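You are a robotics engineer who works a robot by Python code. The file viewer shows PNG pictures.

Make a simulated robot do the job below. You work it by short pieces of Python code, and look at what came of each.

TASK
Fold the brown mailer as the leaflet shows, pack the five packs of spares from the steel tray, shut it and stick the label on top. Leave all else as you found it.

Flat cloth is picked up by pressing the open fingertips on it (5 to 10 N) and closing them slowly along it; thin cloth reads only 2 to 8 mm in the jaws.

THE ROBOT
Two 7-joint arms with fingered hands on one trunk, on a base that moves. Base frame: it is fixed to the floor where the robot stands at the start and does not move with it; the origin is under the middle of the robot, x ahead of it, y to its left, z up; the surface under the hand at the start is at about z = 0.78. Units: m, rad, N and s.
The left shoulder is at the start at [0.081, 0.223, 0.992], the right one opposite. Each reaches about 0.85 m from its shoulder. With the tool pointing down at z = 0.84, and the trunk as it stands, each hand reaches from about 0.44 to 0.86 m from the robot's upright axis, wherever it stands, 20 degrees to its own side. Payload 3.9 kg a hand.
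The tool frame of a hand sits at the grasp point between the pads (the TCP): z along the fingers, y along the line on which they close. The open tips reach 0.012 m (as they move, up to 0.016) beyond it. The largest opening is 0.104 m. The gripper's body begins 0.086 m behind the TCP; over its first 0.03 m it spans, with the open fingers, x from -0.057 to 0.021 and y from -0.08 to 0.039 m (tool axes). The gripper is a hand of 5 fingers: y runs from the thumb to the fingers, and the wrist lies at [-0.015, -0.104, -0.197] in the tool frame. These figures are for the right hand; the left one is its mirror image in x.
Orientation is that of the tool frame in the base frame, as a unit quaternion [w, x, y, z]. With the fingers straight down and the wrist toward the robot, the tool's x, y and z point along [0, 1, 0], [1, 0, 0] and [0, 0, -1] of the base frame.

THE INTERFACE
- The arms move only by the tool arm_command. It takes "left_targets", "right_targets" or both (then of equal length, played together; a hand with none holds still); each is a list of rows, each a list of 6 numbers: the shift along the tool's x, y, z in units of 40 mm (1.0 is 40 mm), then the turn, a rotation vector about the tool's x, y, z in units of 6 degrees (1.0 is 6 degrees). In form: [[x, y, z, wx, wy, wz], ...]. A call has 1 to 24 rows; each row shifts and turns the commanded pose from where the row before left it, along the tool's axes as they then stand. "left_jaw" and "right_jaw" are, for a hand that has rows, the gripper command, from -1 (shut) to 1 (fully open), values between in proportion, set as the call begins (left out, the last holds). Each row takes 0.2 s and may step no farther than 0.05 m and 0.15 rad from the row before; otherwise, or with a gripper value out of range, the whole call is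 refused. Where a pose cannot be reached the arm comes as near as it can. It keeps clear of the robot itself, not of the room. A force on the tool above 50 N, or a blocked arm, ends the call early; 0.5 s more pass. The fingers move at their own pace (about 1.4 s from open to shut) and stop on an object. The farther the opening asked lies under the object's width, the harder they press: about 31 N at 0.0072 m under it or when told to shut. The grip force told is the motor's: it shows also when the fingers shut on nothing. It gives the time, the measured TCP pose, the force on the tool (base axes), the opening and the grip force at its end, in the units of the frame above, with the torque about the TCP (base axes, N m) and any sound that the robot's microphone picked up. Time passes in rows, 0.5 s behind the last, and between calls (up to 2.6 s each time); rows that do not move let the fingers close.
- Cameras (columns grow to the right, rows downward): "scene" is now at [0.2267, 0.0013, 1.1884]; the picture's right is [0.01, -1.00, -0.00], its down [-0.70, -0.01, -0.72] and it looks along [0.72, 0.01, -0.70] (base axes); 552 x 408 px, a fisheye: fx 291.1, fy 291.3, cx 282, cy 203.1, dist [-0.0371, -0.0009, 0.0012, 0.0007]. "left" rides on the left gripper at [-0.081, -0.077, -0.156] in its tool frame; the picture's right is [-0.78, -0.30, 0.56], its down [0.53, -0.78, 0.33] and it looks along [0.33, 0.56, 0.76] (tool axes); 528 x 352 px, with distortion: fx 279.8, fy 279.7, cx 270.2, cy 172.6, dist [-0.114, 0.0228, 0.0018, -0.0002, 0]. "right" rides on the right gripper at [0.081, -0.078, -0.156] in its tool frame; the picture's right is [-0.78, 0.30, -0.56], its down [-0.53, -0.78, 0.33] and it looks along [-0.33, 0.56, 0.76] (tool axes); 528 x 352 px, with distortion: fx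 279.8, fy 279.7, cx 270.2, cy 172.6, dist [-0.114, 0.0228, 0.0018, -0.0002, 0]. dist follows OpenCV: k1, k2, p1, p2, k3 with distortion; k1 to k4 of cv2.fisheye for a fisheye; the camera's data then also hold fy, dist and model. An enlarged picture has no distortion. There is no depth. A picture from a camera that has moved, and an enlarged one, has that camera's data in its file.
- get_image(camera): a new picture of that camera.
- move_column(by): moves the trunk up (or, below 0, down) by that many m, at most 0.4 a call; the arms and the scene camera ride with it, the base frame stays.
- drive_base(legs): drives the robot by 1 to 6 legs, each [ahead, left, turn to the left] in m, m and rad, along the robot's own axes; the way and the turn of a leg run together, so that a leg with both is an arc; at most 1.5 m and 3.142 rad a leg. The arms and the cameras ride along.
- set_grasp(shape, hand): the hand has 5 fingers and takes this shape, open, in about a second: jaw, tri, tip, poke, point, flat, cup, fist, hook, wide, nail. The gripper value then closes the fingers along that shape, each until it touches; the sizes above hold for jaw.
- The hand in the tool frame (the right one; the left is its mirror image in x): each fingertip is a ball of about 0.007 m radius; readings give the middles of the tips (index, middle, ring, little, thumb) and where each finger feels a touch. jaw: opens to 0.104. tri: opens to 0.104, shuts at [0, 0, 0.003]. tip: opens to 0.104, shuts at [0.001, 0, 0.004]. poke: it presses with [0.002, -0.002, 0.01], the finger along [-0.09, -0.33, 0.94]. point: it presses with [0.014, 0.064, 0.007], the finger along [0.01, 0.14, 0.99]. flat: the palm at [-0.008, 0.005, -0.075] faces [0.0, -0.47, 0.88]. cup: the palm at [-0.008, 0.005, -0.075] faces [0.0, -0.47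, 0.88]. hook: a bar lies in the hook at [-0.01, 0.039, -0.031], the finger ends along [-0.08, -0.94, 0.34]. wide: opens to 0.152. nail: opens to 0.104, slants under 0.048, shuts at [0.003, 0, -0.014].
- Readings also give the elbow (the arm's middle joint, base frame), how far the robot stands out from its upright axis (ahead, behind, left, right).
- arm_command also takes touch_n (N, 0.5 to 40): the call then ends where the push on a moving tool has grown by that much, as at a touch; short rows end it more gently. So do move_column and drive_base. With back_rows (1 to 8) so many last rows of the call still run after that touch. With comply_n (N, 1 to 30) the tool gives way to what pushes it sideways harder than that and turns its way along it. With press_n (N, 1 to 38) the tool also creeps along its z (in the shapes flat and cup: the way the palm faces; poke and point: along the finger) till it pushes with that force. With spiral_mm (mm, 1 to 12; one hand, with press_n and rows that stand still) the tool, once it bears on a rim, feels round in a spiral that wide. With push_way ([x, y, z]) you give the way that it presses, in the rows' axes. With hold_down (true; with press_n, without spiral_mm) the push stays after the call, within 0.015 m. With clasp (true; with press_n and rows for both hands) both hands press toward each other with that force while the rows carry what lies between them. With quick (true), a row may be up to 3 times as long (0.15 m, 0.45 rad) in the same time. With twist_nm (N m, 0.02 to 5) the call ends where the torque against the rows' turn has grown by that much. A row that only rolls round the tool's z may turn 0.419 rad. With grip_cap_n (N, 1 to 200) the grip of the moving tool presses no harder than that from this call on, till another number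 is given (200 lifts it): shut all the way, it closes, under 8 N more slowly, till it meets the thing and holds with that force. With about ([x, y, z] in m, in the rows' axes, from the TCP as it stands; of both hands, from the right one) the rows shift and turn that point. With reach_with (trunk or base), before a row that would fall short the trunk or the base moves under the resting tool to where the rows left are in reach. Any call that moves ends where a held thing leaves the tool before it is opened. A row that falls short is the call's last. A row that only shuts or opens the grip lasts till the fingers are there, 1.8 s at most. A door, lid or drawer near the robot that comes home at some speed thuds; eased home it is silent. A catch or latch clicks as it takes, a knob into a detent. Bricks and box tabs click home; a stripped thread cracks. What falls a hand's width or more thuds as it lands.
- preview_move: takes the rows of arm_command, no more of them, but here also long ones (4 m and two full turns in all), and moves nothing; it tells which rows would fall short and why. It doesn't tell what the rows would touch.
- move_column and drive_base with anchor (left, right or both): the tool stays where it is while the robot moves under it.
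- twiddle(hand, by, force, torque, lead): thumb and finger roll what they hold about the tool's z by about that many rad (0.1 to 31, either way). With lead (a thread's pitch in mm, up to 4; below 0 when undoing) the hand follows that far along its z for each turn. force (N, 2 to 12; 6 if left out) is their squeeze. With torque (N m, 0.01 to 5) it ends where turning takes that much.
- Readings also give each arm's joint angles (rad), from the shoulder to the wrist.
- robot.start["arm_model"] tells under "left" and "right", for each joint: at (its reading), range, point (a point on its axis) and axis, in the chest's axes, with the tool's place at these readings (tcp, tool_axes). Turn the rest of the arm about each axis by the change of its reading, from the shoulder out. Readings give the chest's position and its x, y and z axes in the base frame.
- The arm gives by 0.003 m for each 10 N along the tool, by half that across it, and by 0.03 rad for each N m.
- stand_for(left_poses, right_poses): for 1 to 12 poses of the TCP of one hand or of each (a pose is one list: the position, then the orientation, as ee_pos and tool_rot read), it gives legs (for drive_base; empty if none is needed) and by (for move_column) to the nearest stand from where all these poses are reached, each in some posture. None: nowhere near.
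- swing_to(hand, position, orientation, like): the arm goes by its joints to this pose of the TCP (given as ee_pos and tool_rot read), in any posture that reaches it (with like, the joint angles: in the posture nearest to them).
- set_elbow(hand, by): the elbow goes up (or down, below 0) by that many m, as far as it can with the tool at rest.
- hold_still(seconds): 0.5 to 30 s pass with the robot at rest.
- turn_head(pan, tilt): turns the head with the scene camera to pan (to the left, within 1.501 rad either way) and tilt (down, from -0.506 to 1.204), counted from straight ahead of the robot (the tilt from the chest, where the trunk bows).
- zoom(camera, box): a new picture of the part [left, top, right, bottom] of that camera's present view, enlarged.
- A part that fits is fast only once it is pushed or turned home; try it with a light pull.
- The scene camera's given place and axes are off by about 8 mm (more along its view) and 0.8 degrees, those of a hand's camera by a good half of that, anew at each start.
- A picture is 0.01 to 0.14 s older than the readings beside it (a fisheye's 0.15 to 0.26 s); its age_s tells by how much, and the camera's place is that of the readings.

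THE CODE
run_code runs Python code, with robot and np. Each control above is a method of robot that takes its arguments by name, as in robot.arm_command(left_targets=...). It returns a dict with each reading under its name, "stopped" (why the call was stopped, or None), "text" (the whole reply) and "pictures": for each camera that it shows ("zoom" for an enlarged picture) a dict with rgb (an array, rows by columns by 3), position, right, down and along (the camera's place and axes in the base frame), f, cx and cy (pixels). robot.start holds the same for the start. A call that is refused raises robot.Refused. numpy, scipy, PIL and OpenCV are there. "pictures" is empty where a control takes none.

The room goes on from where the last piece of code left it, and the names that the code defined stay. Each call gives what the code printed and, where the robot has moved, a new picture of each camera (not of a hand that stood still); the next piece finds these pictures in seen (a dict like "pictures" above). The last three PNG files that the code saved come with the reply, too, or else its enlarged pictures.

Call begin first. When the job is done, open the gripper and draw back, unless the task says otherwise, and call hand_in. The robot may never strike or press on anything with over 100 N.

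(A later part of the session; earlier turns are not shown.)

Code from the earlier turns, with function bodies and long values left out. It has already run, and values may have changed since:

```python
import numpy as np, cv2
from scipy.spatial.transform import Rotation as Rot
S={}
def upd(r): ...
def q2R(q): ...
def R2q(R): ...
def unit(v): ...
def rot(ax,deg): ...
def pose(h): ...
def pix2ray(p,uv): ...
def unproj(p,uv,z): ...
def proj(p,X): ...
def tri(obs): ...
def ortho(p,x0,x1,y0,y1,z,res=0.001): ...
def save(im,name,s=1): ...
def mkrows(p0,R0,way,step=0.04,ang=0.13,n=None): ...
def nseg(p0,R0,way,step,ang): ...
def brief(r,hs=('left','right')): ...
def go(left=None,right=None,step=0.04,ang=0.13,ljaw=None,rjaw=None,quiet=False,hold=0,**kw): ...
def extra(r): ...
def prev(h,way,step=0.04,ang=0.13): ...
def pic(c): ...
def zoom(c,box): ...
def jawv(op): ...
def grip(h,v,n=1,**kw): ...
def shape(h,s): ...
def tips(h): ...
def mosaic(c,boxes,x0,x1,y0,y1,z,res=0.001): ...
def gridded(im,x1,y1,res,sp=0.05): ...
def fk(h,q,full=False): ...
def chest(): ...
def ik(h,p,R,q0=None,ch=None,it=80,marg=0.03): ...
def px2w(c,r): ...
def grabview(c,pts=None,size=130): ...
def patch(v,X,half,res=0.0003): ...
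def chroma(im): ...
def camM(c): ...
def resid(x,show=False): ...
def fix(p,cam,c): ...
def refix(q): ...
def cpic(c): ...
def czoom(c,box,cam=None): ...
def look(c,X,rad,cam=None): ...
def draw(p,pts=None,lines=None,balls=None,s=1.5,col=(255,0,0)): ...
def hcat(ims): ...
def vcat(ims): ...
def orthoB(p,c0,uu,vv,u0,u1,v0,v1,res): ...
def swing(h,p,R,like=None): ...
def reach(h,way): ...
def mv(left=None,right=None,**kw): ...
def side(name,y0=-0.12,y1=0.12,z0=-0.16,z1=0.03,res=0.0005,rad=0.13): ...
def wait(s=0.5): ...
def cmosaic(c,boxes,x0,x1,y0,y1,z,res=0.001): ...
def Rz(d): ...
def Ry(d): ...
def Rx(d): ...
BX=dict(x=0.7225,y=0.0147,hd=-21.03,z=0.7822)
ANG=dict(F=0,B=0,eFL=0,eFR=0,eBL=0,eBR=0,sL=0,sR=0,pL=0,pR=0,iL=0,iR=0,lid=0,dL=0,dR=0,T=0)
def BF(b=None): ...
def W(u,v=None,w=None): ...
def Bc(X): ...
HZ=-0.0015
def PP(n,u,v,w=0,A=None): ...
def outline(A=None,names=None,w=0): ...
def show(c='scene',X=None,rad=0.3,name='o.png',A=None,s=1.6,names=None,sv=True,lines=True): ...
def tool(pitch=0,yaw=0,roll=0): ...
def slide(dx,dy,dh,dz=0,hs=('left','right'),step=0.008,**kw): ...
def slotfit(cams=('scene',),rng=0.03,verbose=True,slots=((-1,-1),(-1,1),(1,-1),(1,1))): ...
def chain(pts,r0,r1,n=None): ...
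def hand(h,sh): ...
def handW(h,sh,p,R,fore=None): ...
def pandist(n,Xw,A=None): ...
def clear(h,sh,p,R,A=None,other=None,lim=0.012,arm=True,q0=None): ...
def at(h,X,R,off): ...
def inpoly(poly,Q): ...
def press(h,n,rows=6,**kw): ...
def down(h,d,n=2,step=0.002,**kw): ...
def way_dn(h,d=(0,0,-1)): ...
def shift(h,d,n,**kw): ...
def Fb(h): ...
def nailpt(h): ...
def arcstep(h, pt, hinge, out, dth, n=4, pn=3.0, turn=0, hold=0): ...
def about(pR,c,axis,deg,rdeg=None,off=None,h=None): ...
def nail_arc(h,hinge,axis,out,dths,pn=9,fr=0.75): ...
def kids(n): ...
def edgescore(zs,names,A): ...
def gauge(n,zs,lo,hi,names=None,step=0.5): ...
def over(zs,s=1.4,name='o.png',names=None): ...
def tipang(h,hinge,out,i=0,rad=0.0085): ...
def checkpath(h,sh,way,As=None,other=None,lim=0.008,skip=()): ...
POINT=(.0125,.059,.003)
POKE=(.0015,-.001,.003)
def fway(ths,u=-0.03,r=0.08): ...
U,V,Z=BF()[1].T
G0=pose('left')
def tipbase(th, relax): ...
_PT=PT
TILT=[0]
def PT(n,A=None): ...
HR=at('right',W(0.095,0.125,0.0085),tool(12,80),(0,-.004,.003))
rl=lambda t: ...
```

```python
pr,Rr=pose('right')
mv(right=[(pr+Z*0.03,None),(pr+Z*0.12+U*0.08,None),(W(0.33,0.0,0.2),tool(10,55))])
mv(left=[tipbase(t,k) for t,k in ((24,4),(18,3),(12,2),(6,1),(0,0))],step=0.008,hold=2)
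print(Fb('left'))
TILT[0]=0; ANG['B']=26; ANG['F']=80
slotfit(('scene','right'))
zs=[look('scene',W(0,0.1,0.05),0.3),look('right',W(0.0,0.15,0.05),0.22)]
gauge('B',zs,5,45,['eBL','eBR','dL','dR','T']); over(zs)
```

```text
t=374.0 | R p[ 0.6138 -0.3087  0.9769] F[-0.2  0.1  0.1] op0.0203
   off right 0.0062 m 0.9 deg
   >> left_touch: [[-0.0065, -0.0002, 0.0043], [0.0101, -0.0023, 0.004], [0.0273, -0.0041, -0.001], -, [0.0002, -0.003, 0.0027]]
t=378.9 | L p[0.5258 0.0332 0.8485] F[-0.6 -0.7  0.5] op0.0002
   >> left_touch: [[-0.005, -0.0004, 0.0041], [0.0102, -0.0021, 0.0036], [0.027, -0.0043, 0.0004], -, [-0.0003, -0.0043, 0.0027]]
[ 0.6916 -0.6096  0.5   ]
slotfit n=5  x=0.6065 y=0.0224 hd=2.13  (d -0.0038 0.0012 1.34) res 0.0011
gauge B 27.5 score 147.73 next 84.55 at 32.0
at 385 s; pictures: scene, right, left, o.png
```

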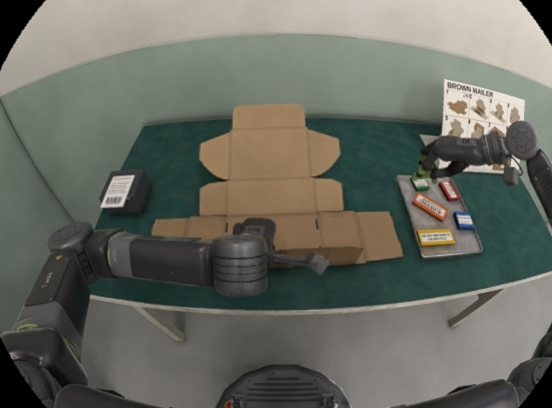

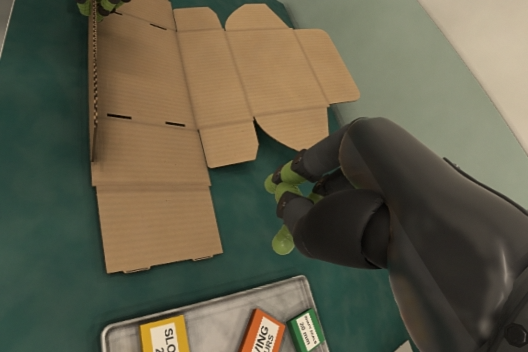

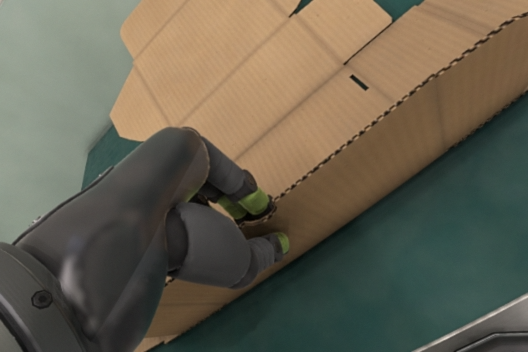

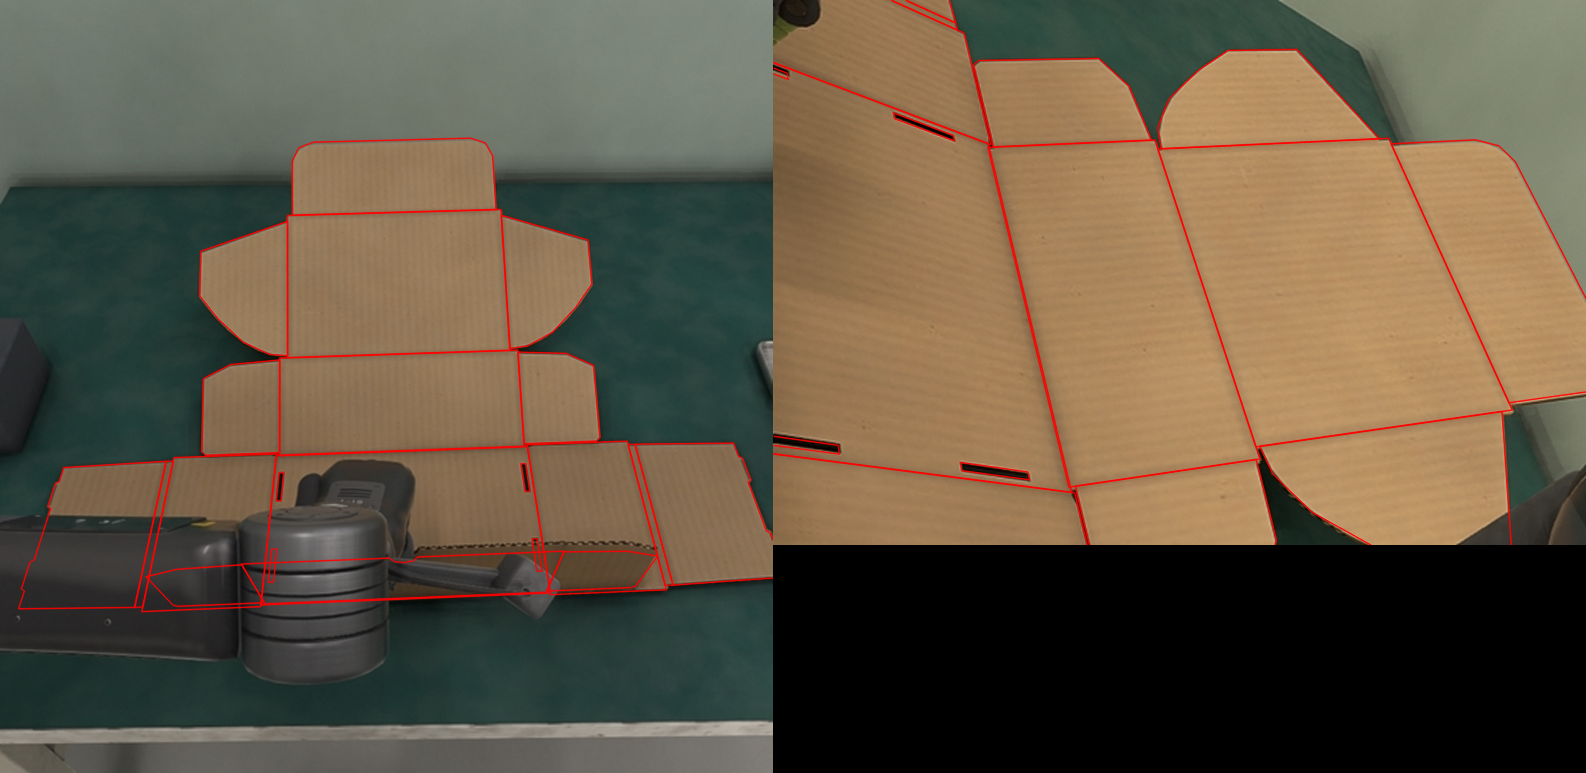

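```python
r=slide(0.565-BX['x'],0.025-BX['y'],-1-BX['hd'],hs=('left',),step=0.008)
slotfit(('scene','right')); U,V,Z=BF()[1].T
def bway(t,u=0.15,vf=0.26,pit=None,yaw=None,gap=0):
    pit=np.interp(t,[27,55,90],[38,52,50]) if pit is None else pit; yaw=np.interp(t,[27,60,90],[75,88,100]) if yaw is None else yaw
    dz=np.interp(t,[27,55,80],[0.024,0.008,0])
    X=PP('dR',u,vf,-0.0105-gap,dict(B=t))-Z*dz
    return at('right',X,tool(pit,yaw),POINT)
HL=(W(-0.03,-0.005,0.012),tool(-0.5,-75))
ths=[27,35,45,55,65,75,85]
checkpath('right','point',[bway(t) for t in ths],[dict(B=t) for t in ths],other=('jaw104',*HL))
print(clear('left','jaw104',*HL,A=dict(B=88,F=85),lim=0.02))
T=bway(27,gap=0.008); print(clear('right','point',T[0]+U*0.06,T[1],lim=0.02))
```

```text
t=388.8 | L p[0.4849 0.0407 0.847 ] F[ 0.7 -0.3  0.2] op0.0002
   >> left_touch: [[-0.0082, 0.0006, 0.0044], [0.0102, -0.0018, 0.0047], [0.0273, -0.0036, -0.0004], -, [-0.0009, -0.0033, 0.0018]]
slotfit n=5  x=0.5695 y=0.0265 hd=-0.15  (d 0.0045 0.0015 0.85) res 0.0012
0 {'B': 27} {'IK': 0.056, 'dR:f0': -7.6} [ 1.05  0.34 -0.64  0.46  2.08 -1.3  -1.73]
1 {'B': 35} {'IK': 0.053, 'dR:thumb': 5.5, 'dR:f0': -7.2} [ 1.06  0.36 -0.63  0.46  2.13 -1.37 -1.74]
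2 {'B': 45} {'IK': 0.048, 'dR:thumb': 2.5, 'dR:f0': -5.8} [ 1.08  0.36 -0.61  0.46  2.19 -1.47 -1.74]
3 {'B': 55} {'IK': 0.042, 'dR:thumb': 0.8, 'dR:f0': -4.9} [ 1.08  0.37 -0.58  0.46  2.23 -1.57 -1.74]
4 {'B': 65} {'IK': 0.027, 'dR:thumb': -0.5, 'dR:f0': -3.3} [ 1.1   0.37 -0.57  0.46  2.2  -1.64 -1.71]
5 {'B': 75} {'IK': 0.011, 'dR:thumb': -0.1, 'dR:f0': -0.1} [ 1.32  0.24 -0.6   0.06  2.11 -1.87 -1.91]
6 {'B': 85} {'IK': 0.005, 'dR:thumb': 2.0, 'dR:f0': 0.5} [ 1.3   0.26 -0.61  0.06  2.1  -1.92 -1.87]
({'base:f2': 4.5, 'base:f1': 0.5, 'base:thumb': 3.5, 'base:f0': 1.5, 'B:f3': 16.8, 'table:f2': 7.5, 'table:f1': 3.5, 'table:thumb': 6.5, 'table:f0': 4.5}, array([ 1.5363,  0.6547, -1.9502,  1.7694,  1.5736, -0.5348, -0.2654]))
({'IK': 0.076, 'tray:wrist': 15.9, 'tray:flange': 17.6}, array([ 1.0378,  0.4206, -0.6024,  0.4649,  2.0786, -1.3753, -1.7485]))
at 392 s; pictures: scene, left, 594_zoom.png, 596_zoom.png, 597_zoom.png
```

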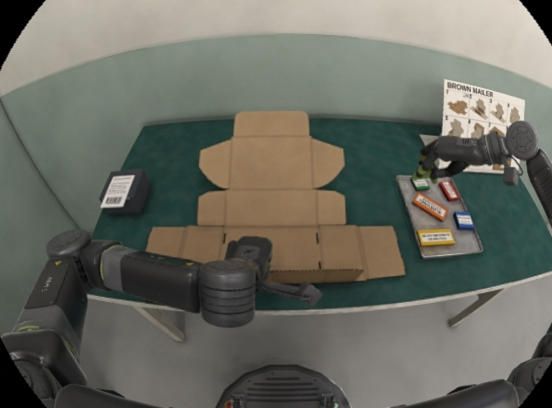

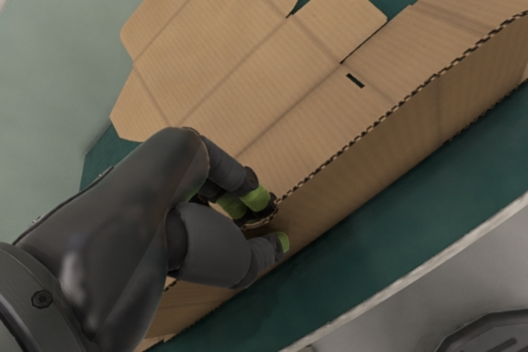

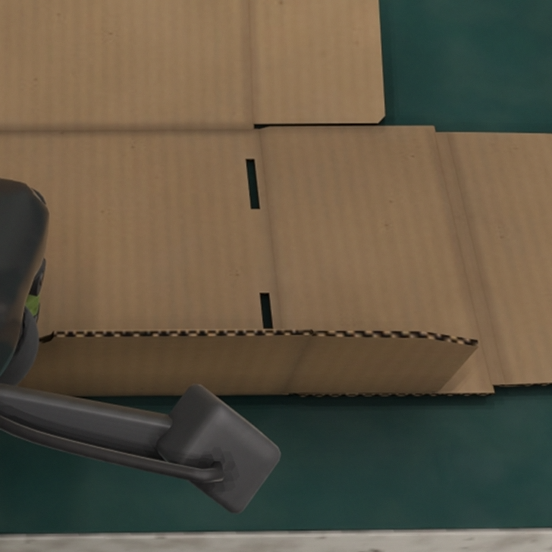

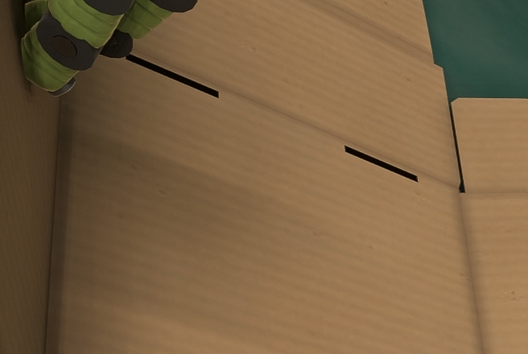

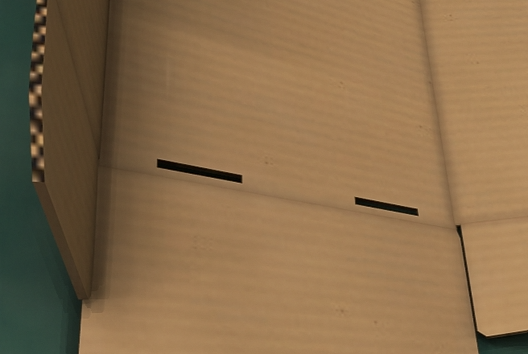

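```python
p,R=pose('left'); go(left=(p-Z*0.003,None),quiet=True)
grip('left',jawv(0.05),n=5,grip_cap_n=200); wait(0.5)
p,R=pose('left')
mv(left=[(p+Z*0.075+V*0.005,None),(W(-0.20,-0.03,0.2),tool(15,-55))])
r=upd(robot.move_column(by=-0.11,anchor='both')); brief(r); extra(r); print(S['chest position'],S['trunk travel left (down, up)'])
upd(robot.turn_head(pan=0.0,tilt=0.68)); wait(0.5)
slotfit(('scene','left','right'))
zs=[look('scene',W(0,0.08,0.05),0.3),look('right',W(0.0,0.1,0.05),0.22)]
gauge('B',zs,5,45,['eBL','eBR','dL','dR','T']); gauge('F',zs,60,100,['F','eFL','eFR']); over(zs)
```

```text
>> left_touch: [[-0.0067, 0.0002, 0.0042], [0.0111, -0.0021, 0.0041], [0.0272, -0.0044, 0.0002], -, [0.0003, -0.0039, 0.0022]]
t=397.9 | L p[0.4842 0.0408 0.8443] F[-0.6  0.   0.1] op0.0495
t=402.4 | L p[0.5405 0.2255 0.9825] F[0.1 0.2 0. ] op0.0498
t=405.1 | L p[0.5395 0.2244 0.9841] F[-0.5 -0.3  0.1] op0.0498 | R p[ 0.6116 -0.311   0.9767] F[0.5 0.2 0.4] op0.0203
[0.1587, 0.001, 1.039] [-0.155, 0.237]
slotfit n=10  x=0.5675 y=0.0257 hd=-0.10  (d -0.0020 -0.0008 0.05) res 0.0007
gauge B 29.0 score 129.54 next 75.59 at 33.5
gauge F 68.5 score 60.50 next 41.86 at 80.0
at 415 s; pictures: scene, left, o.png
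```

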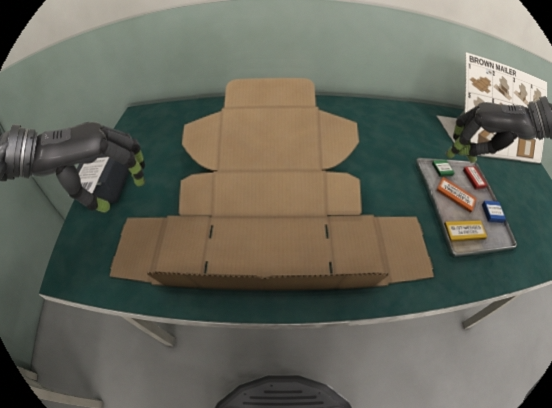

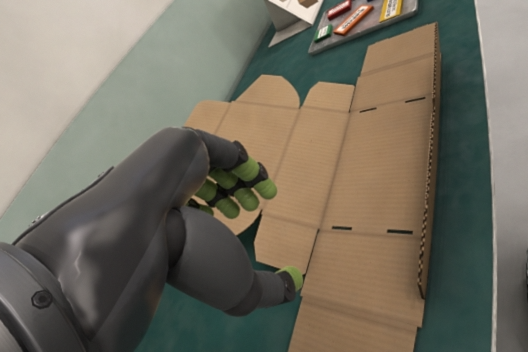

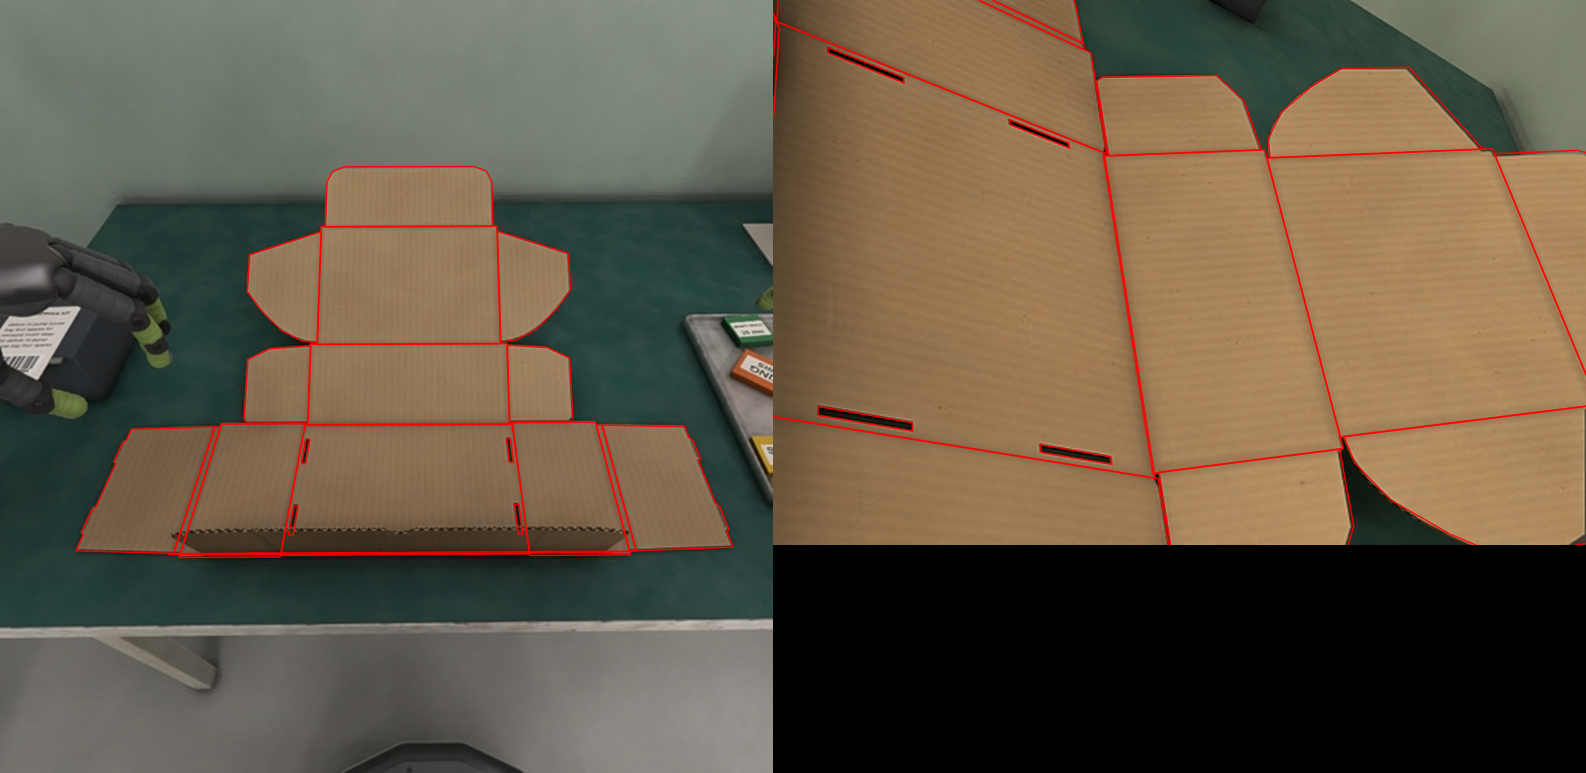

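```python
ANG['F']=80; U,V,Z=BF()[1].T
def bway(t,u=0.155,vf=0.255,pit=None,yaw=None,gap=0):
    pit=np.interp(t,[27,55,90],[38,46,42]) if pit is None else pit; yaw=np.interp(t,[27,60,90],[70,85,97]) if yaw is None else yaw
    dz=np.interp(t,[27,55,80],[0.024,0.010,0])
    X=PP('dR',u,vf,-0.0105-gap,dict(B=t))-Z*dz
    return at('right',X,tool(pit,yaw),POINT)
HL=(W(-0.02,-0.005,0.012),tool(-0.5,-75))
ths=[29,35,45,55,65,75,85]
checkpath('right','point',[bway(t) for t in ths],[dict(B=t) for t in ths],other=('jaw104',*HL))
print(clear('left','jaw104',*HL,A=dict(B=88,F=80),lim=0.02))
T=bway(29,gap=0.01); Tpre=(T[0]-T[1]@unit([0,0.33,0.94])*[1,1,0]*0.065,T[1]); print(clear('right','point',*Tpre,lim=0.025),clear('right','point',*T,lim=0.025))
print(reach('right',[(Tpre[0]+Z*0.08,T[1]),Tpre,T]+[bway(t) for t in ths]),reach('left',HL))
```

```text
0 {'B': 29} {'dR:thumb': 6.5, 'dR:f0': -5.6} [ 1.16  0.51 -0.57  0.85  2.02 -1.24 -1.39]
1 {'B': 35} {'dR:thumb': 3.6, 'dR:f0': -7.3} [ 1.18  0.51 -0.56  0.84  2.05 -1.3  -1.39]
2 {'B': 45} {'dR:thumb': -0.2, 'dR:f0': -7.1} [ 1.2   0.52 -0.54  0.86  2.1  -1.38 -1.39]
3 {'B': 55} {'dR:thumb': -1.7, 'dR:f0': -5.9} [ 1.2   0.53 -0.52  0.89  2.15 -1.45 -1.37]
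4 {'B': 65} {'dR:thumb': -2.4, 'dR:f0': -5.3} [ 1.21  0.56 -0.52  0.98  2.17 -1.51 -1.31]
5 {'B': 75} {'dR:thumb': -1.8, 'dR:f0': -2.9} [ 1.21  0.6  -0.52  1.07  2.19 -1.55 -1.25]
6 {'B': 85} {'dR:thumb': 0.4, 'dR:f0': 0.5} [ 1.19  0.63 -0.52  1.17  2.22 -1.58 -1.2 ]
({'base:f2': 4.5, 'base:f1': 0.5, 'base:thumb': 3.5, 'base:f0': 1.5, 'B:f3': 16.8, 'table:f2': 7.5, 'table:f1': 3.5, 'table:thumb': 6.5, 'table:f0': 4.5}, array([ 1.4152,  0.7283, -1.2822,  2.0373,  1.3974, -1.094 , -0.0605]))
({'tray:wrist': 16.2, 'tray:flange': 18.6, 'tray:fore': 22.7, 'tray:palm': 24.6}, array([ 1.1511,  0.5806, -0.5524,  0.7941,  2.0735, -1.3284, -1.4628])) ({'dR:f1': 18.2, 'dR:thumb': 16.3, 'dR:f0': 1.0, 'tray:wrist': 16.2, 'tray:flange': 23.3, 'tray:fore': 20.6}, array([ 1.1772,  0.4865, -0.5721,  0.7861,  2.0213, -1.254 , -1.4311]))
True True
at 417 s; pictures: scene
```

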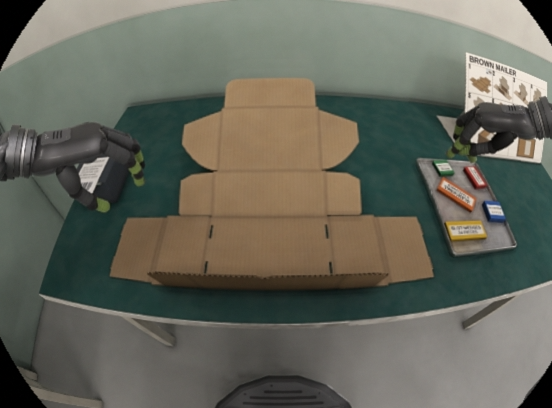

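```python
def bway(t,u=0.155,vf=0.257,pit=None,yaw=None,gap=0):
    pit=np.interp(t,[27,55,90],[32,44,42]) if pit is None else pit; yaw=np.interp(t,[27,60,90],[72,90,99]) if yaw is None else yaw
    dz=np.interp(t,[27,55,80],[0.028,0.012,0])
    X=PP('dR',u,vf,-0.0105-gap,dict(B=t))-Z*dz
    return at('right',X,tool(pit,yaw),POINT)
T=bway(29,gap=0.010); Tpre=(T[0]+U*0.06-V*0.005,T[1]); print(clear('right','point',*Tpre,lim=0.035)[0],clear('right','point',*T,lim=0.035)[0])
shape('right','point'); wait(1.0)
mv(left=[(HL[0]+Z*0.14,HL[1]),(HL[0]+Z*0.008,HL[1])],ljaw=1,right=[(Tpre[0]+Z*0.12,T[1]),(Tpre[0]+Z*0.06,T[1])])
down('left',0.015); press('left',16,hold_down=True,push_way=way_dn('left'))
mv(right=Tpre,step=0.015); print(Bc(tips('right')[0]))
mv(right=T,step=0.012); print(Bc(tips('right')[0]))
z,_=show(X=W(0.12,0.15,0.05),rad=0.25)
```

```text
{'tray:flange': 33.8} {'dR:f0': -0.5, 'dR:palm': 28.3, 'dR:f1': 15.6, 'dR:thumb': 16.8, 'dR:f2': 28.0}
t=420.9 | R p[ 0.6121 -0.31    0.9749] F[ 0.2 -0.1  0.1] op0.0000
t=424.9 | L p[0.5626 0.0463 0.804 ] F[ 0.3  0.6 -0.6] op0.1039 | R p[ 0.8046 -0.2429  0.8573] F[-0.4 -0.1 -1.6] op0.0963
t=426.8 | L p[0.5625 0.0471 0.7949] F[ 0.9 -0.4  0.2] op0.1038 STOP:stopped in row 7 (left hand): the force on the tool changed by as much as was asked; the commanded pose now lies on the row's line, as far along as the tool got
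   off left 0.0060 m 0.1 deg
   >> left_touch: [-, [0.0072, 0.0619, 0.0112], -, -, -]
t=428.2 | L p[0.5632 0.0456 0.7927] F[-1.3  4.4 16.3] op0.1033
   >> left_touch: [-, [0.0079, 0.0607, 0.0106], -, -, [0.0002, -0.0595, 0.008]]
t=430.4 | R p[ 0.8026 -0.2427  0.7942] F[-0.7  0.3  0.3] op0.0963
   >> left_touch: [-, [0.0086, 0.0621, 0.0105], -, -, [-0.0011, -0.0571, 0.0095]]
[0.2133 0.238  0.0454]
t=432.8 | R p[ 0.8078 -0.1819  0.7967] F[ 1.6 -0.2 -0.4] op0.0963
   >> left_touch: [-, [0.0077, 0.063, 0.0102], -, -, [-0.0018, -0.0559, 0.0093]]
   >> right_touch: [[0.0165, 0.0518, -0.0563], -, -, -, -]
[0.1536 0.2422 0.0476]
at 434 s; pictures: scene, right, left, o.png
```

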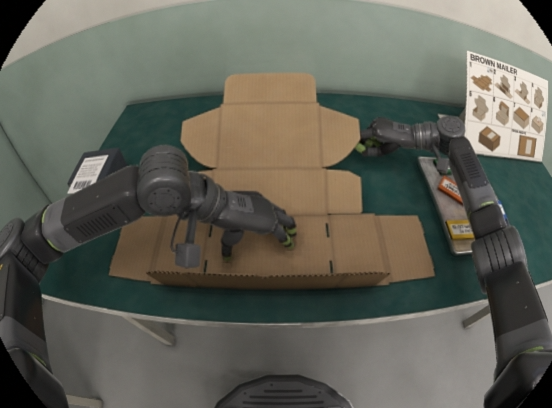

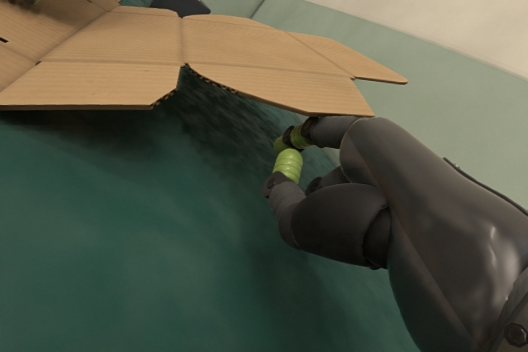

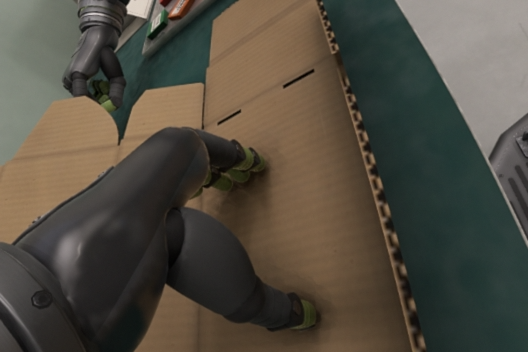

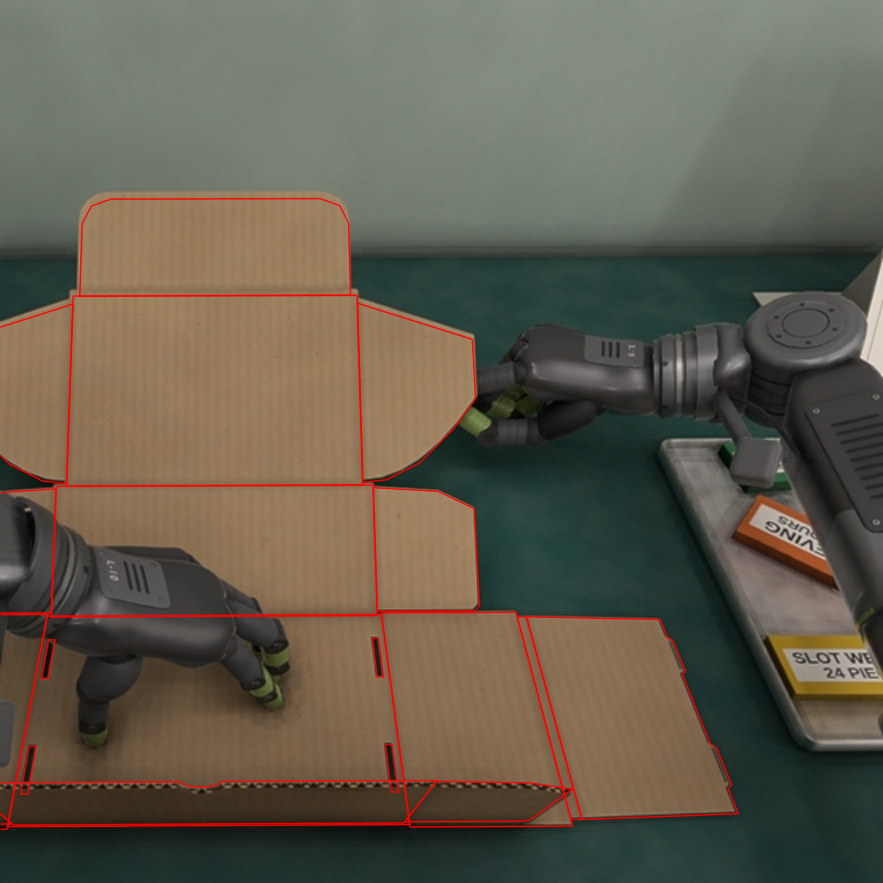

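```python
mv(right=[bway(t) for t in np.arange(31,62,3)],step=0.012,hold=2); print(Fb('right'),Fb('left'))
zs=[look('scene',W(0,0.1,0.12),0.3),look('left',W(0.12,0.12,0.1),0.22)]
gauge('B',zs,35,75,['eBL','eBR']); gauge('lid',zs,-10,25,['dL','T']); gauge('dR',zs,-10,35,['dR']); over(zs)
```

```text
t=439.8 | R p[ 0.7523 -0.1757  0.8867] F[ 1.5 -0.5 -1. ] op0.0000
   >> left_touch: [-, [0.0076, 0.0623, 0.0117], -, -, [-0.0037, -0.0612, 0.0083]]
   >> right_touch: [[0.0201, 0.0573, -0.0426], -, -, -, -]
[ 0.4974  1.5009 -1.    ] [-2.5986 -0.8045 15.3   ]
gauge B 59.0 score 31.87 next 26.92 at 54.5
gauge lid 0.0 score 35.14 next 24.31 at 4.5
gauge dR 13.5 score 28.91 next 25.24 at 18.0
at 442 s; pictures: scene, right, o.png
```

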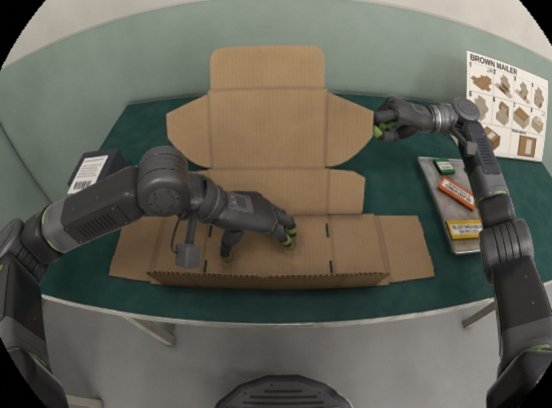

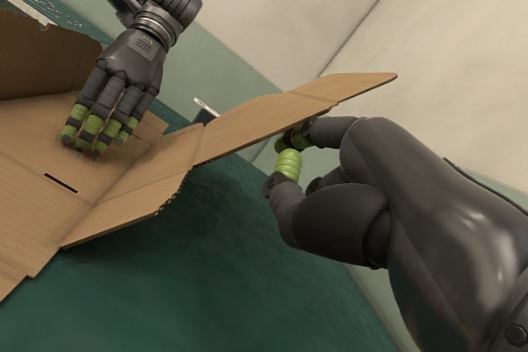

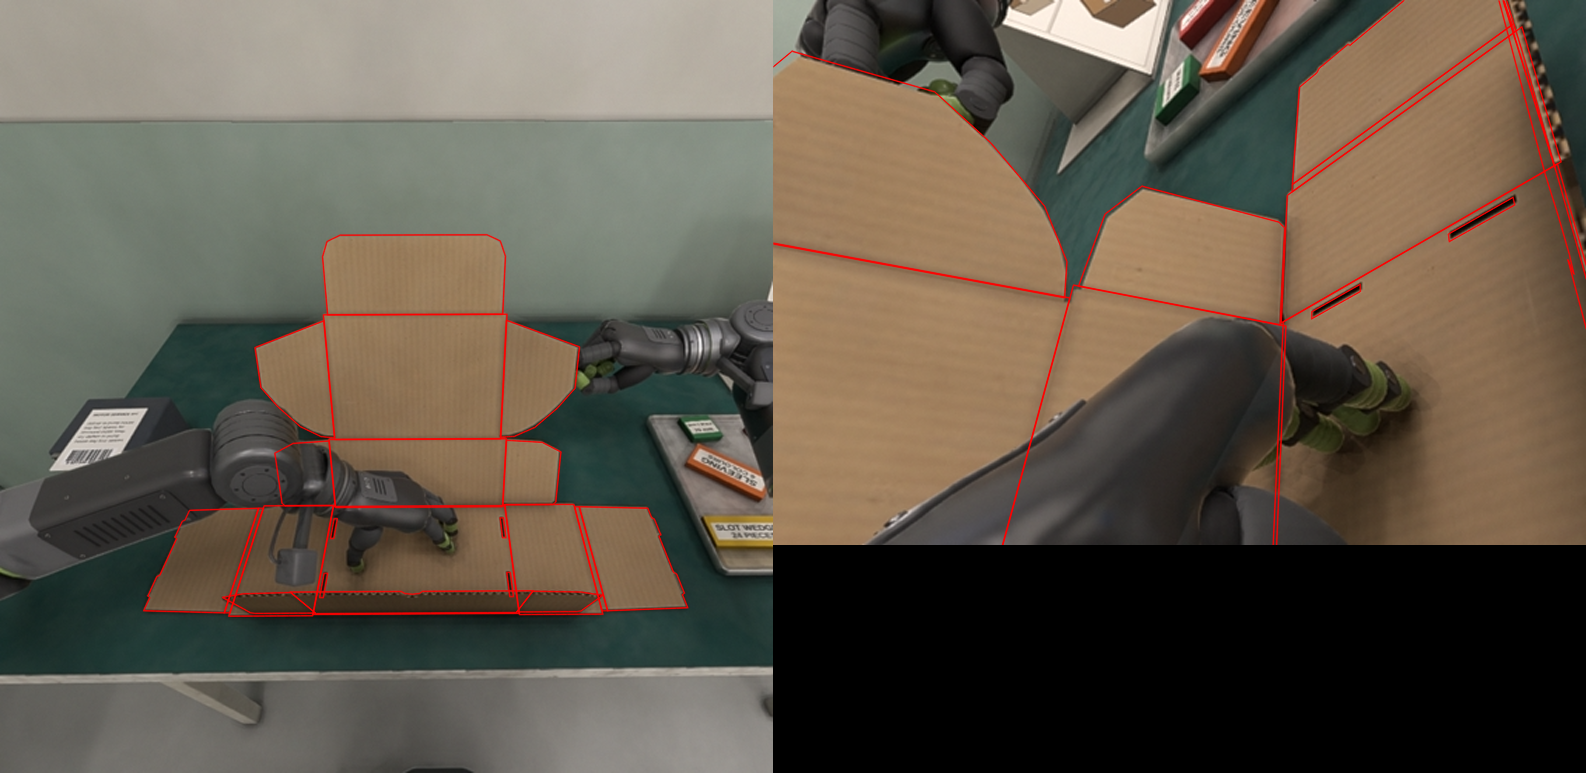

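```python
ANG['dR']=0
print(clear('left','jaw104',*pose('left'),A=dict(B=94),lim=0.03)[0])
mv(right=[bway(t,u=np.interp(t,[60,90],[0.155,0.148])) for t in np.arange(64,95,3)],step=0.012,hold=2); print(Fb('right'),Fb('left'))
zs=[look('scene',W(0,0.08,0.14),0.3)]
gauge('B',zs,70,100,['eBL','eBR','dL','T']); over(zs,name='o1.png')
mv(right=[bway(t) for t in (85,76,68,60,52)],step=0.015,hold=2)
zs=[look('scene',W(0,0.08,0.14),0.3)]
gauge('B',zs,45,80,['eBL','eBR','dL','T']); gauge('dR',zs,-10,35,['dR']); over(zs)
```

```text
{'base:f0': 1.1, 'base:f3': 23.7, 'base:f1': 0.4, 'base:thumb': -0.6, 'base:f2': 4.6, 'B:f2': 24.4, 'B:f3': 10.9, 'B:palm': 14.4, 'lid:f2': 28.5, 'lid:f3': 14.1, 'lid:palm': 13.9, 'dL:wrist': 27.6, 'table:f0': 4.1, 'table:f3': 26.7, 'table:f1': 3.4, 'table:thumb': 2.4, 'table:f2': 7.6}
t=447.7 | R p[ 0.6601 -0.165   0.9253] F[ 0.9 -0.3  1.2] op0.0000
   >> left_touch: [-, [0.0082, 0.0622, 0.0113], -, -, [-0.0043, -0.0619, 0.0079]]
   >> right_touch: [[0.019, 0.0694, 0.0041], -, -, -, -]
[0.2985 0.9005 1.2   ] [-2.0988 -0.7036 16.8   ]
gauge B 93.5 score 33.33 next 18.70 at 89.0
t=453.0 | R p[ 0.77   -0.1761  0.8682] F[0.4 0.3 0. ] op0.0000
   >> left_touch: [-, [0.0077, 0.061, 0.0114], -, -, [-0.0036, -0.0611, 0.0088]]
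gauge B 56.5 score 54.40 next 36.09 at 61.0
gauge dR -3.0 score 18.72 next 18.46 at 1.5
at 454 s; pictures: scene, right, o1.png, o.png
```

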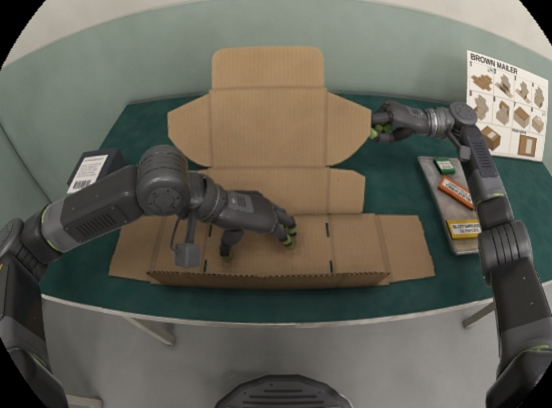

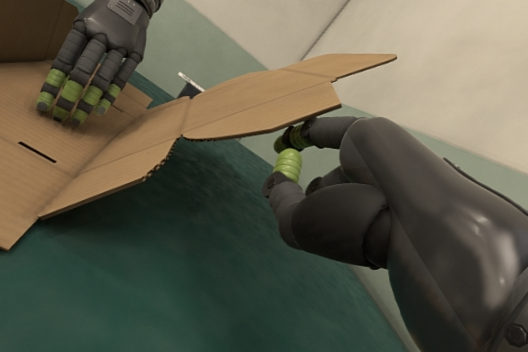

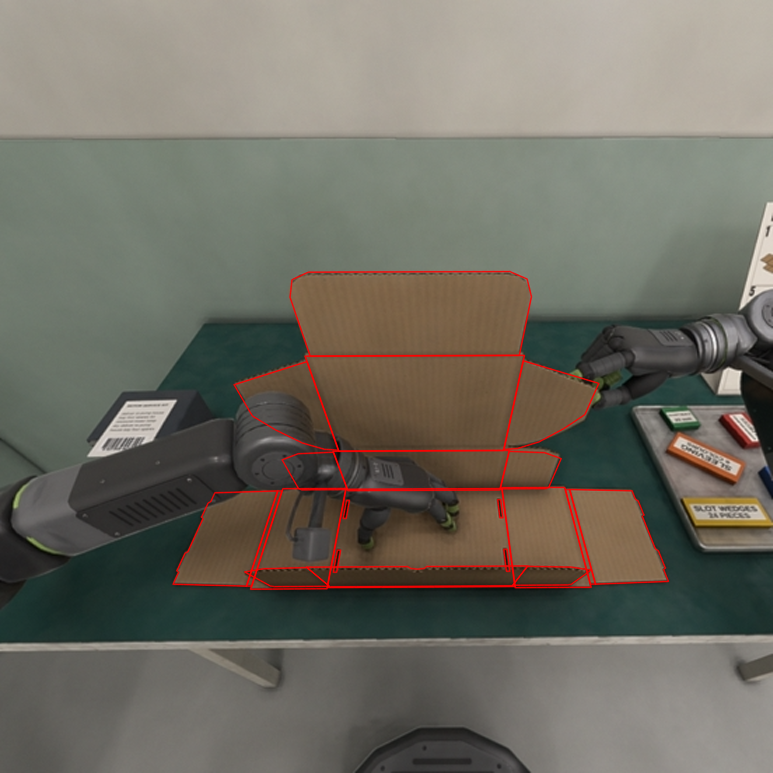

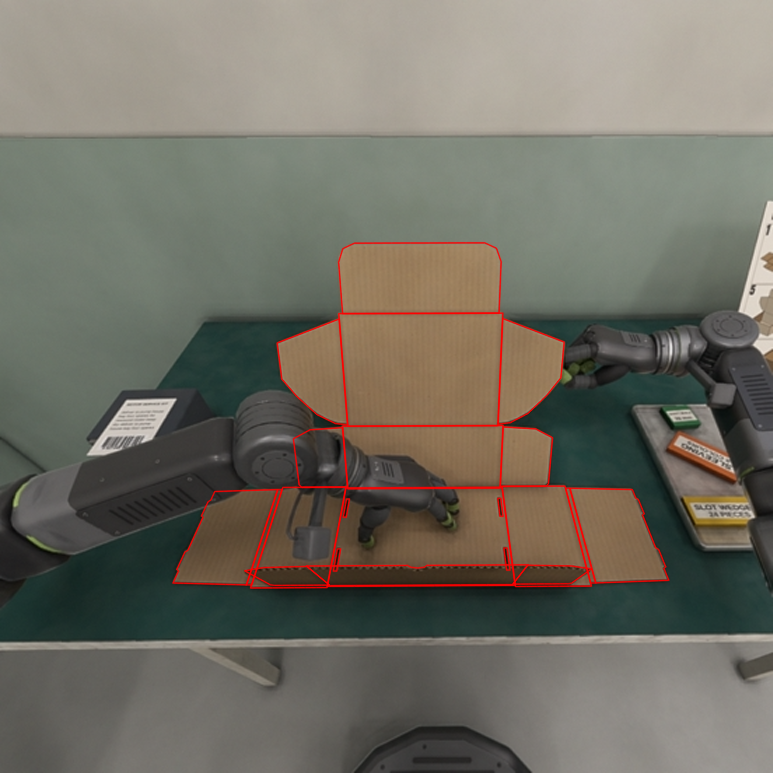

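```python
ANG['dR']=0
HL=(W(-0.258,-0.008,0.012),tool(-0.5,-35))
for b in (90,105,120): print(b,clear('left','jaw104',*HL,A=dict(B=b),lim=0.025))
p,R=pose('left')
mv(left=[(p+Z*0.03,None),(p+Z*0.13-U*0.05,None),(HL[0]+Z*0.13,HL[1]),(HL[0]+Z*0.012,HL[1])])
down('left',0.02); press('left',20,hold_down=True,push_way=way_dn('left'))
slotfit(('scene',))
def bway2(t,u=0.145,vf=0.245):
    X=PP('dR',u,vf,-0.0105,dict(B=t)); return at('right',X,tool(42,np.interp(t,[60,90,115],[92,102,102])),POINT)
ths=[70,85,100,110,118]
checkpath('right','point',[bway2(t) for t in ths],[dict(B=t) for t in ths],other=('jaw104',*HL))
```

```text
90 ({'sL:f1': 14.1, 'sL:f0': 3.6, 'pL:f1': 8.2, 'pL:f2': 22.4, 'pL:f0': 1.5, 'iL:f0': 1.5, 'iL:f3': 23.5, 'iL:f1': 0.5, 'iL:thumb': 3.5, 'iL:f2': 4.5, 'table:f2': 7.5, 'table:f1': 3.5, 'table:thumb': 6.5, 'table:f0': 4.5}, array([ 1.2986,  1.4545, -1.1912,  2.2109,  1.371 , -0.9008,  0.1753]))
105 ({'sL:f1': 14.1, 'sL:f0': 3.6, 'pL:f1': 8.2, 'pL:f2': 22.4, 'pL:f0': 1.5, 'iL:f0': 1.5, 'iL:f3': 23.5, 'iL:f1': 0.5, 'iL:thumb': 3.5, 'iL:f2': 4.5, 'table:f2': 7.5, 'table:f1': 3.5, 'table:thumb': 6.5, 'table:f0': 4.5}, array([ 1.2986,  1.4545, -1.1912,  2.2109,  1.371 , -0.9008,  0.1753]))
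120 ({'sL:f1': 14.1, 'sL:f0': 3.6, 'pL:f1': 8.2, 'pL:f2': 22.4, 'pL:f0': 1.5, 'iL:f0': 1.5, 'iL:f3': 23.5, 'iL:f1': 0.5, 'iL:thumb': 3.5, 'iL:f2': 4.5, 'table:f2': 7.5, 'table:f1': 3.5, 'table:thumb': 6.5, 'table:f0': 4.5}, array([ 1.2986,  1.4545, -1.1912,  2.2109,  1.371 , -0.9008,  0.1753]))
t=460.0 | L p[0.5565 0.2853 0.8034] F[-0.5  0.5  0. ] op0.0994
   off left 0.0053 m 1.8 deg
t=461.8 | L p[0.5565 0.2852 0.7967] F[-1.2  0.2  2.5] op0.1003 STOP:stopped in row 6 (left hand): the force on the tool changed by as much as was asked; the commanded pose now lies on the row's line, as far along as the tool got
   off left 0.0133 m 0.3 deg
   >> left_touch: [-, [0.007, 0.0608, 0.0124], -, -, -]
t=463.2 | L p[0.5579 0.2836 0.793 ] F[-4.6  3.5 18.7] op0.0985
   >> left_touch: [-, [0.0069, 0.0597, 0.0106], -, -, -]
slotfit n=2  x=0.5681 y=0.0259 hd=-0.05  (d 0.0006 0.0003 0.05) res 0.0001
0 {'B': 70} {'dR:thumb': -1.6, 'dR:f0': -3.9} [ 1.31  0.48 -0.51  0.86  2.1  -1.68 -1.32]
1 {'B': 85} {'dR:thumb': 3.1, 'dR:f0': 0.5} [ 1.25  0.53 -0.49  1.04  2.15 -1.71 -1.24]
2 {'B': 100} {'dR:thumb': 5.4, 'dR:f0': 0.5} [ 1.13  0.61 -0.45  1.27  2.2  -1.67 -1.16]
3 {'B': 110} {'dR:thumb': 5.4, 'dR:f0': 0.5} [ 1.03  0.66 -0.42  1.42  2.23 -1.62 -1.13]
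4 {'B': 118} {'dR:thumb': 5.0, 'dR:f0': 0.5} [ 0.96  0.7  -0.39  1.53  2.24 -1.58 -1.12]
at 463 s; pictures: scene, left, 659_zoom.png, 660_zoom.png
```

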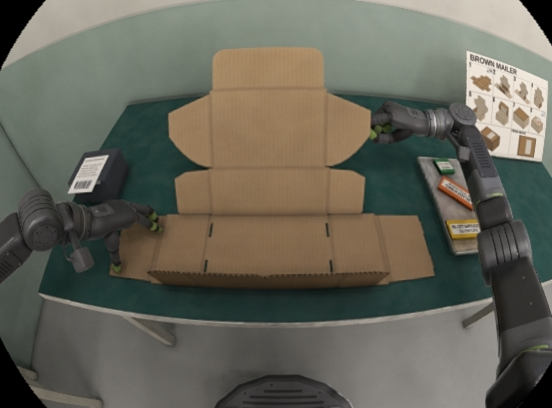

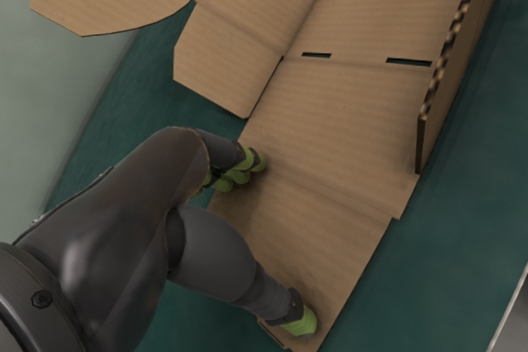

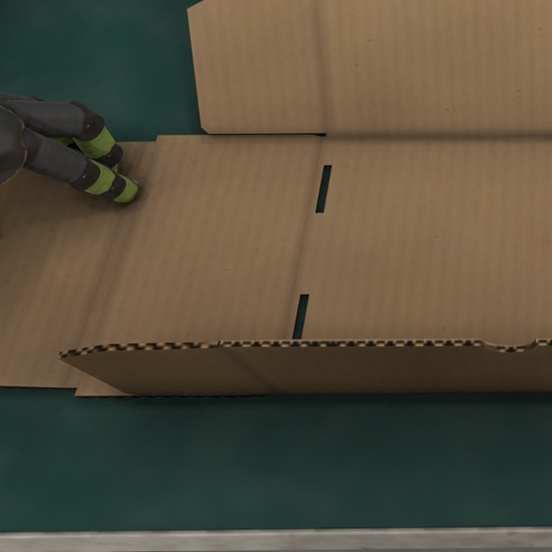

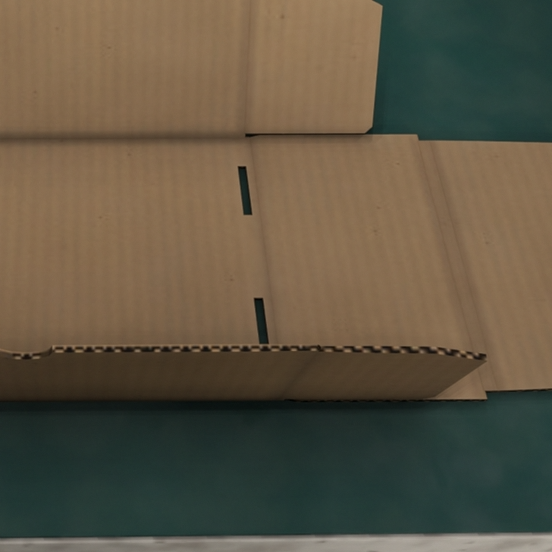

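```python
def hold(h,T,n=18):
    go(**{h:(T[0]+Z*0.008,T[1])},quiet=True); go(**{h:(T[0]+Z*0.005,T[1])},quiet=True)
    down(h,0.015,quiet=True); return press(h,n,hold_down=True,push_way=way_dn(h))
def unhold(h,dz=0.02):
    p,R=pose(h); go(**{h:(p+Z*dz,None)},quiet=True)
unhold('left'); HL=(W(-0.256,-0.005,0.012),tool(1.0,-33)); hold('left',HL,20)
print(Bc(tips('left')))
```

```text
>> left_touch: [-, [0.0085, 0.0611, 0.0113], -, -, -]
t=469.0 | L p[0.565  0.2793 0.792 ] F[-4.8  1.9 20.7] op0.0984
   >> left_touch: [-, [0.0085, 0.0612, 0.0124], -, -, [-0.0019, -0.0627, 0.0058]]
[[-0.2165  0.0426  0.0081]
 [-0.2312  0.0517  0.007 ]
 [-0.2433  0.0614  0.0114]
 [-0.2596  0.0672  0.0307]
 [-0.2877 -0.0549  0.0064]]
at 469 s; pictures: scene, left
```

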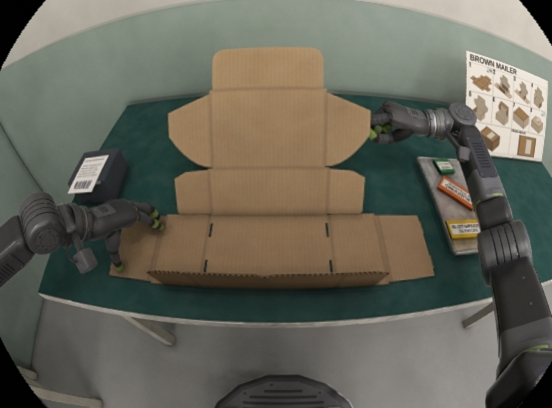

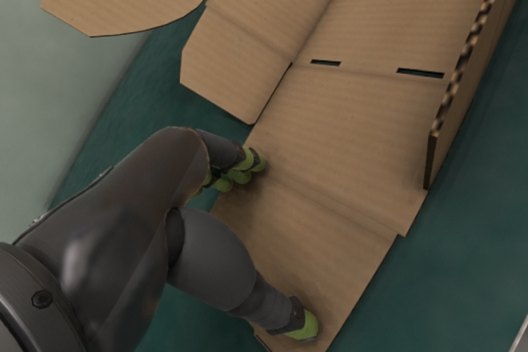

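```python
def blend(t):
    a=bway(t); b=bway2(t); s=np.clip((t-60)/25,0,1)
    return (a[0]*(1-s)+b[0]*s, a[1]@Rot.from_rotvec(s*Rot.from_matrix(a[1].T@b[1]).as_rotvec()).as_matrix())
mv(right=[blend(t) for t in list(np.arange(58,110,4))+[111,114]],step=0.013,hold=2); print(Fb('right'),Fb('left'))
slotfit(('scene','left'))
zs=[look('scene',W(0,0.03,0.14),0.3),look('left',W(-0.1,0.04,0.05),0.2)]
gauge('B',zs,95,125,['eBL','eBR']); gauge('lid',zs,-10,25,['dL','T']); over(zs,name='o1.png')
mv(right=[blend(t) for t in (105,96,88,80,72)],step=0.015,hold=2)
ANG['lid']=0
zs=[look('scene',W(0,0.06,0.14),0.3),look('left',W(-0.1,0.04,0.05),0.2)]
gauge('B',zs,65,100,['eBL','eBR','dL','T']); over(zs)
```

```text
t=474.5 | R p[ 0.6049 -0.161   0.9011] F[ 0.6 -0.2  0.5] op0.0000
   >> left_touch: [-, [0.0085, 0.0627, 0.0116], -, -, [-0.0031, -0.0659, 0.0068]]
   >> right_touch: [[0.0192, 0.0642, 0.0035], -, -, -, -]
[0.1995 0.6002 0.5   ] [-2.9958 -5.1025 21.    ]
slotfit n=4  x=0.5670 y=0.0263 hd=0.18  (d -0.0012 0.0003 0.22) res 0.0013
gauge B 123.0 score 26.69 next 22.94 at 110.5
gauge lid 4.5 score 26.12 next 20.42 at 21.0
t=484.2 | R p[ 0.7179 -0.1659  0.9076] F[-0.2  0.3 -0.5] op0.0960
   >> left_touch: [-, [0.0082, 0.0617, 0.0112], -, -, [-0.0033, -0.0663, 0.0074]]
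gauge B 85.0 score 68.09 next 45.73 at 80.5
at 487 s; pictures: scene, right, left, o1.png, o.png
```

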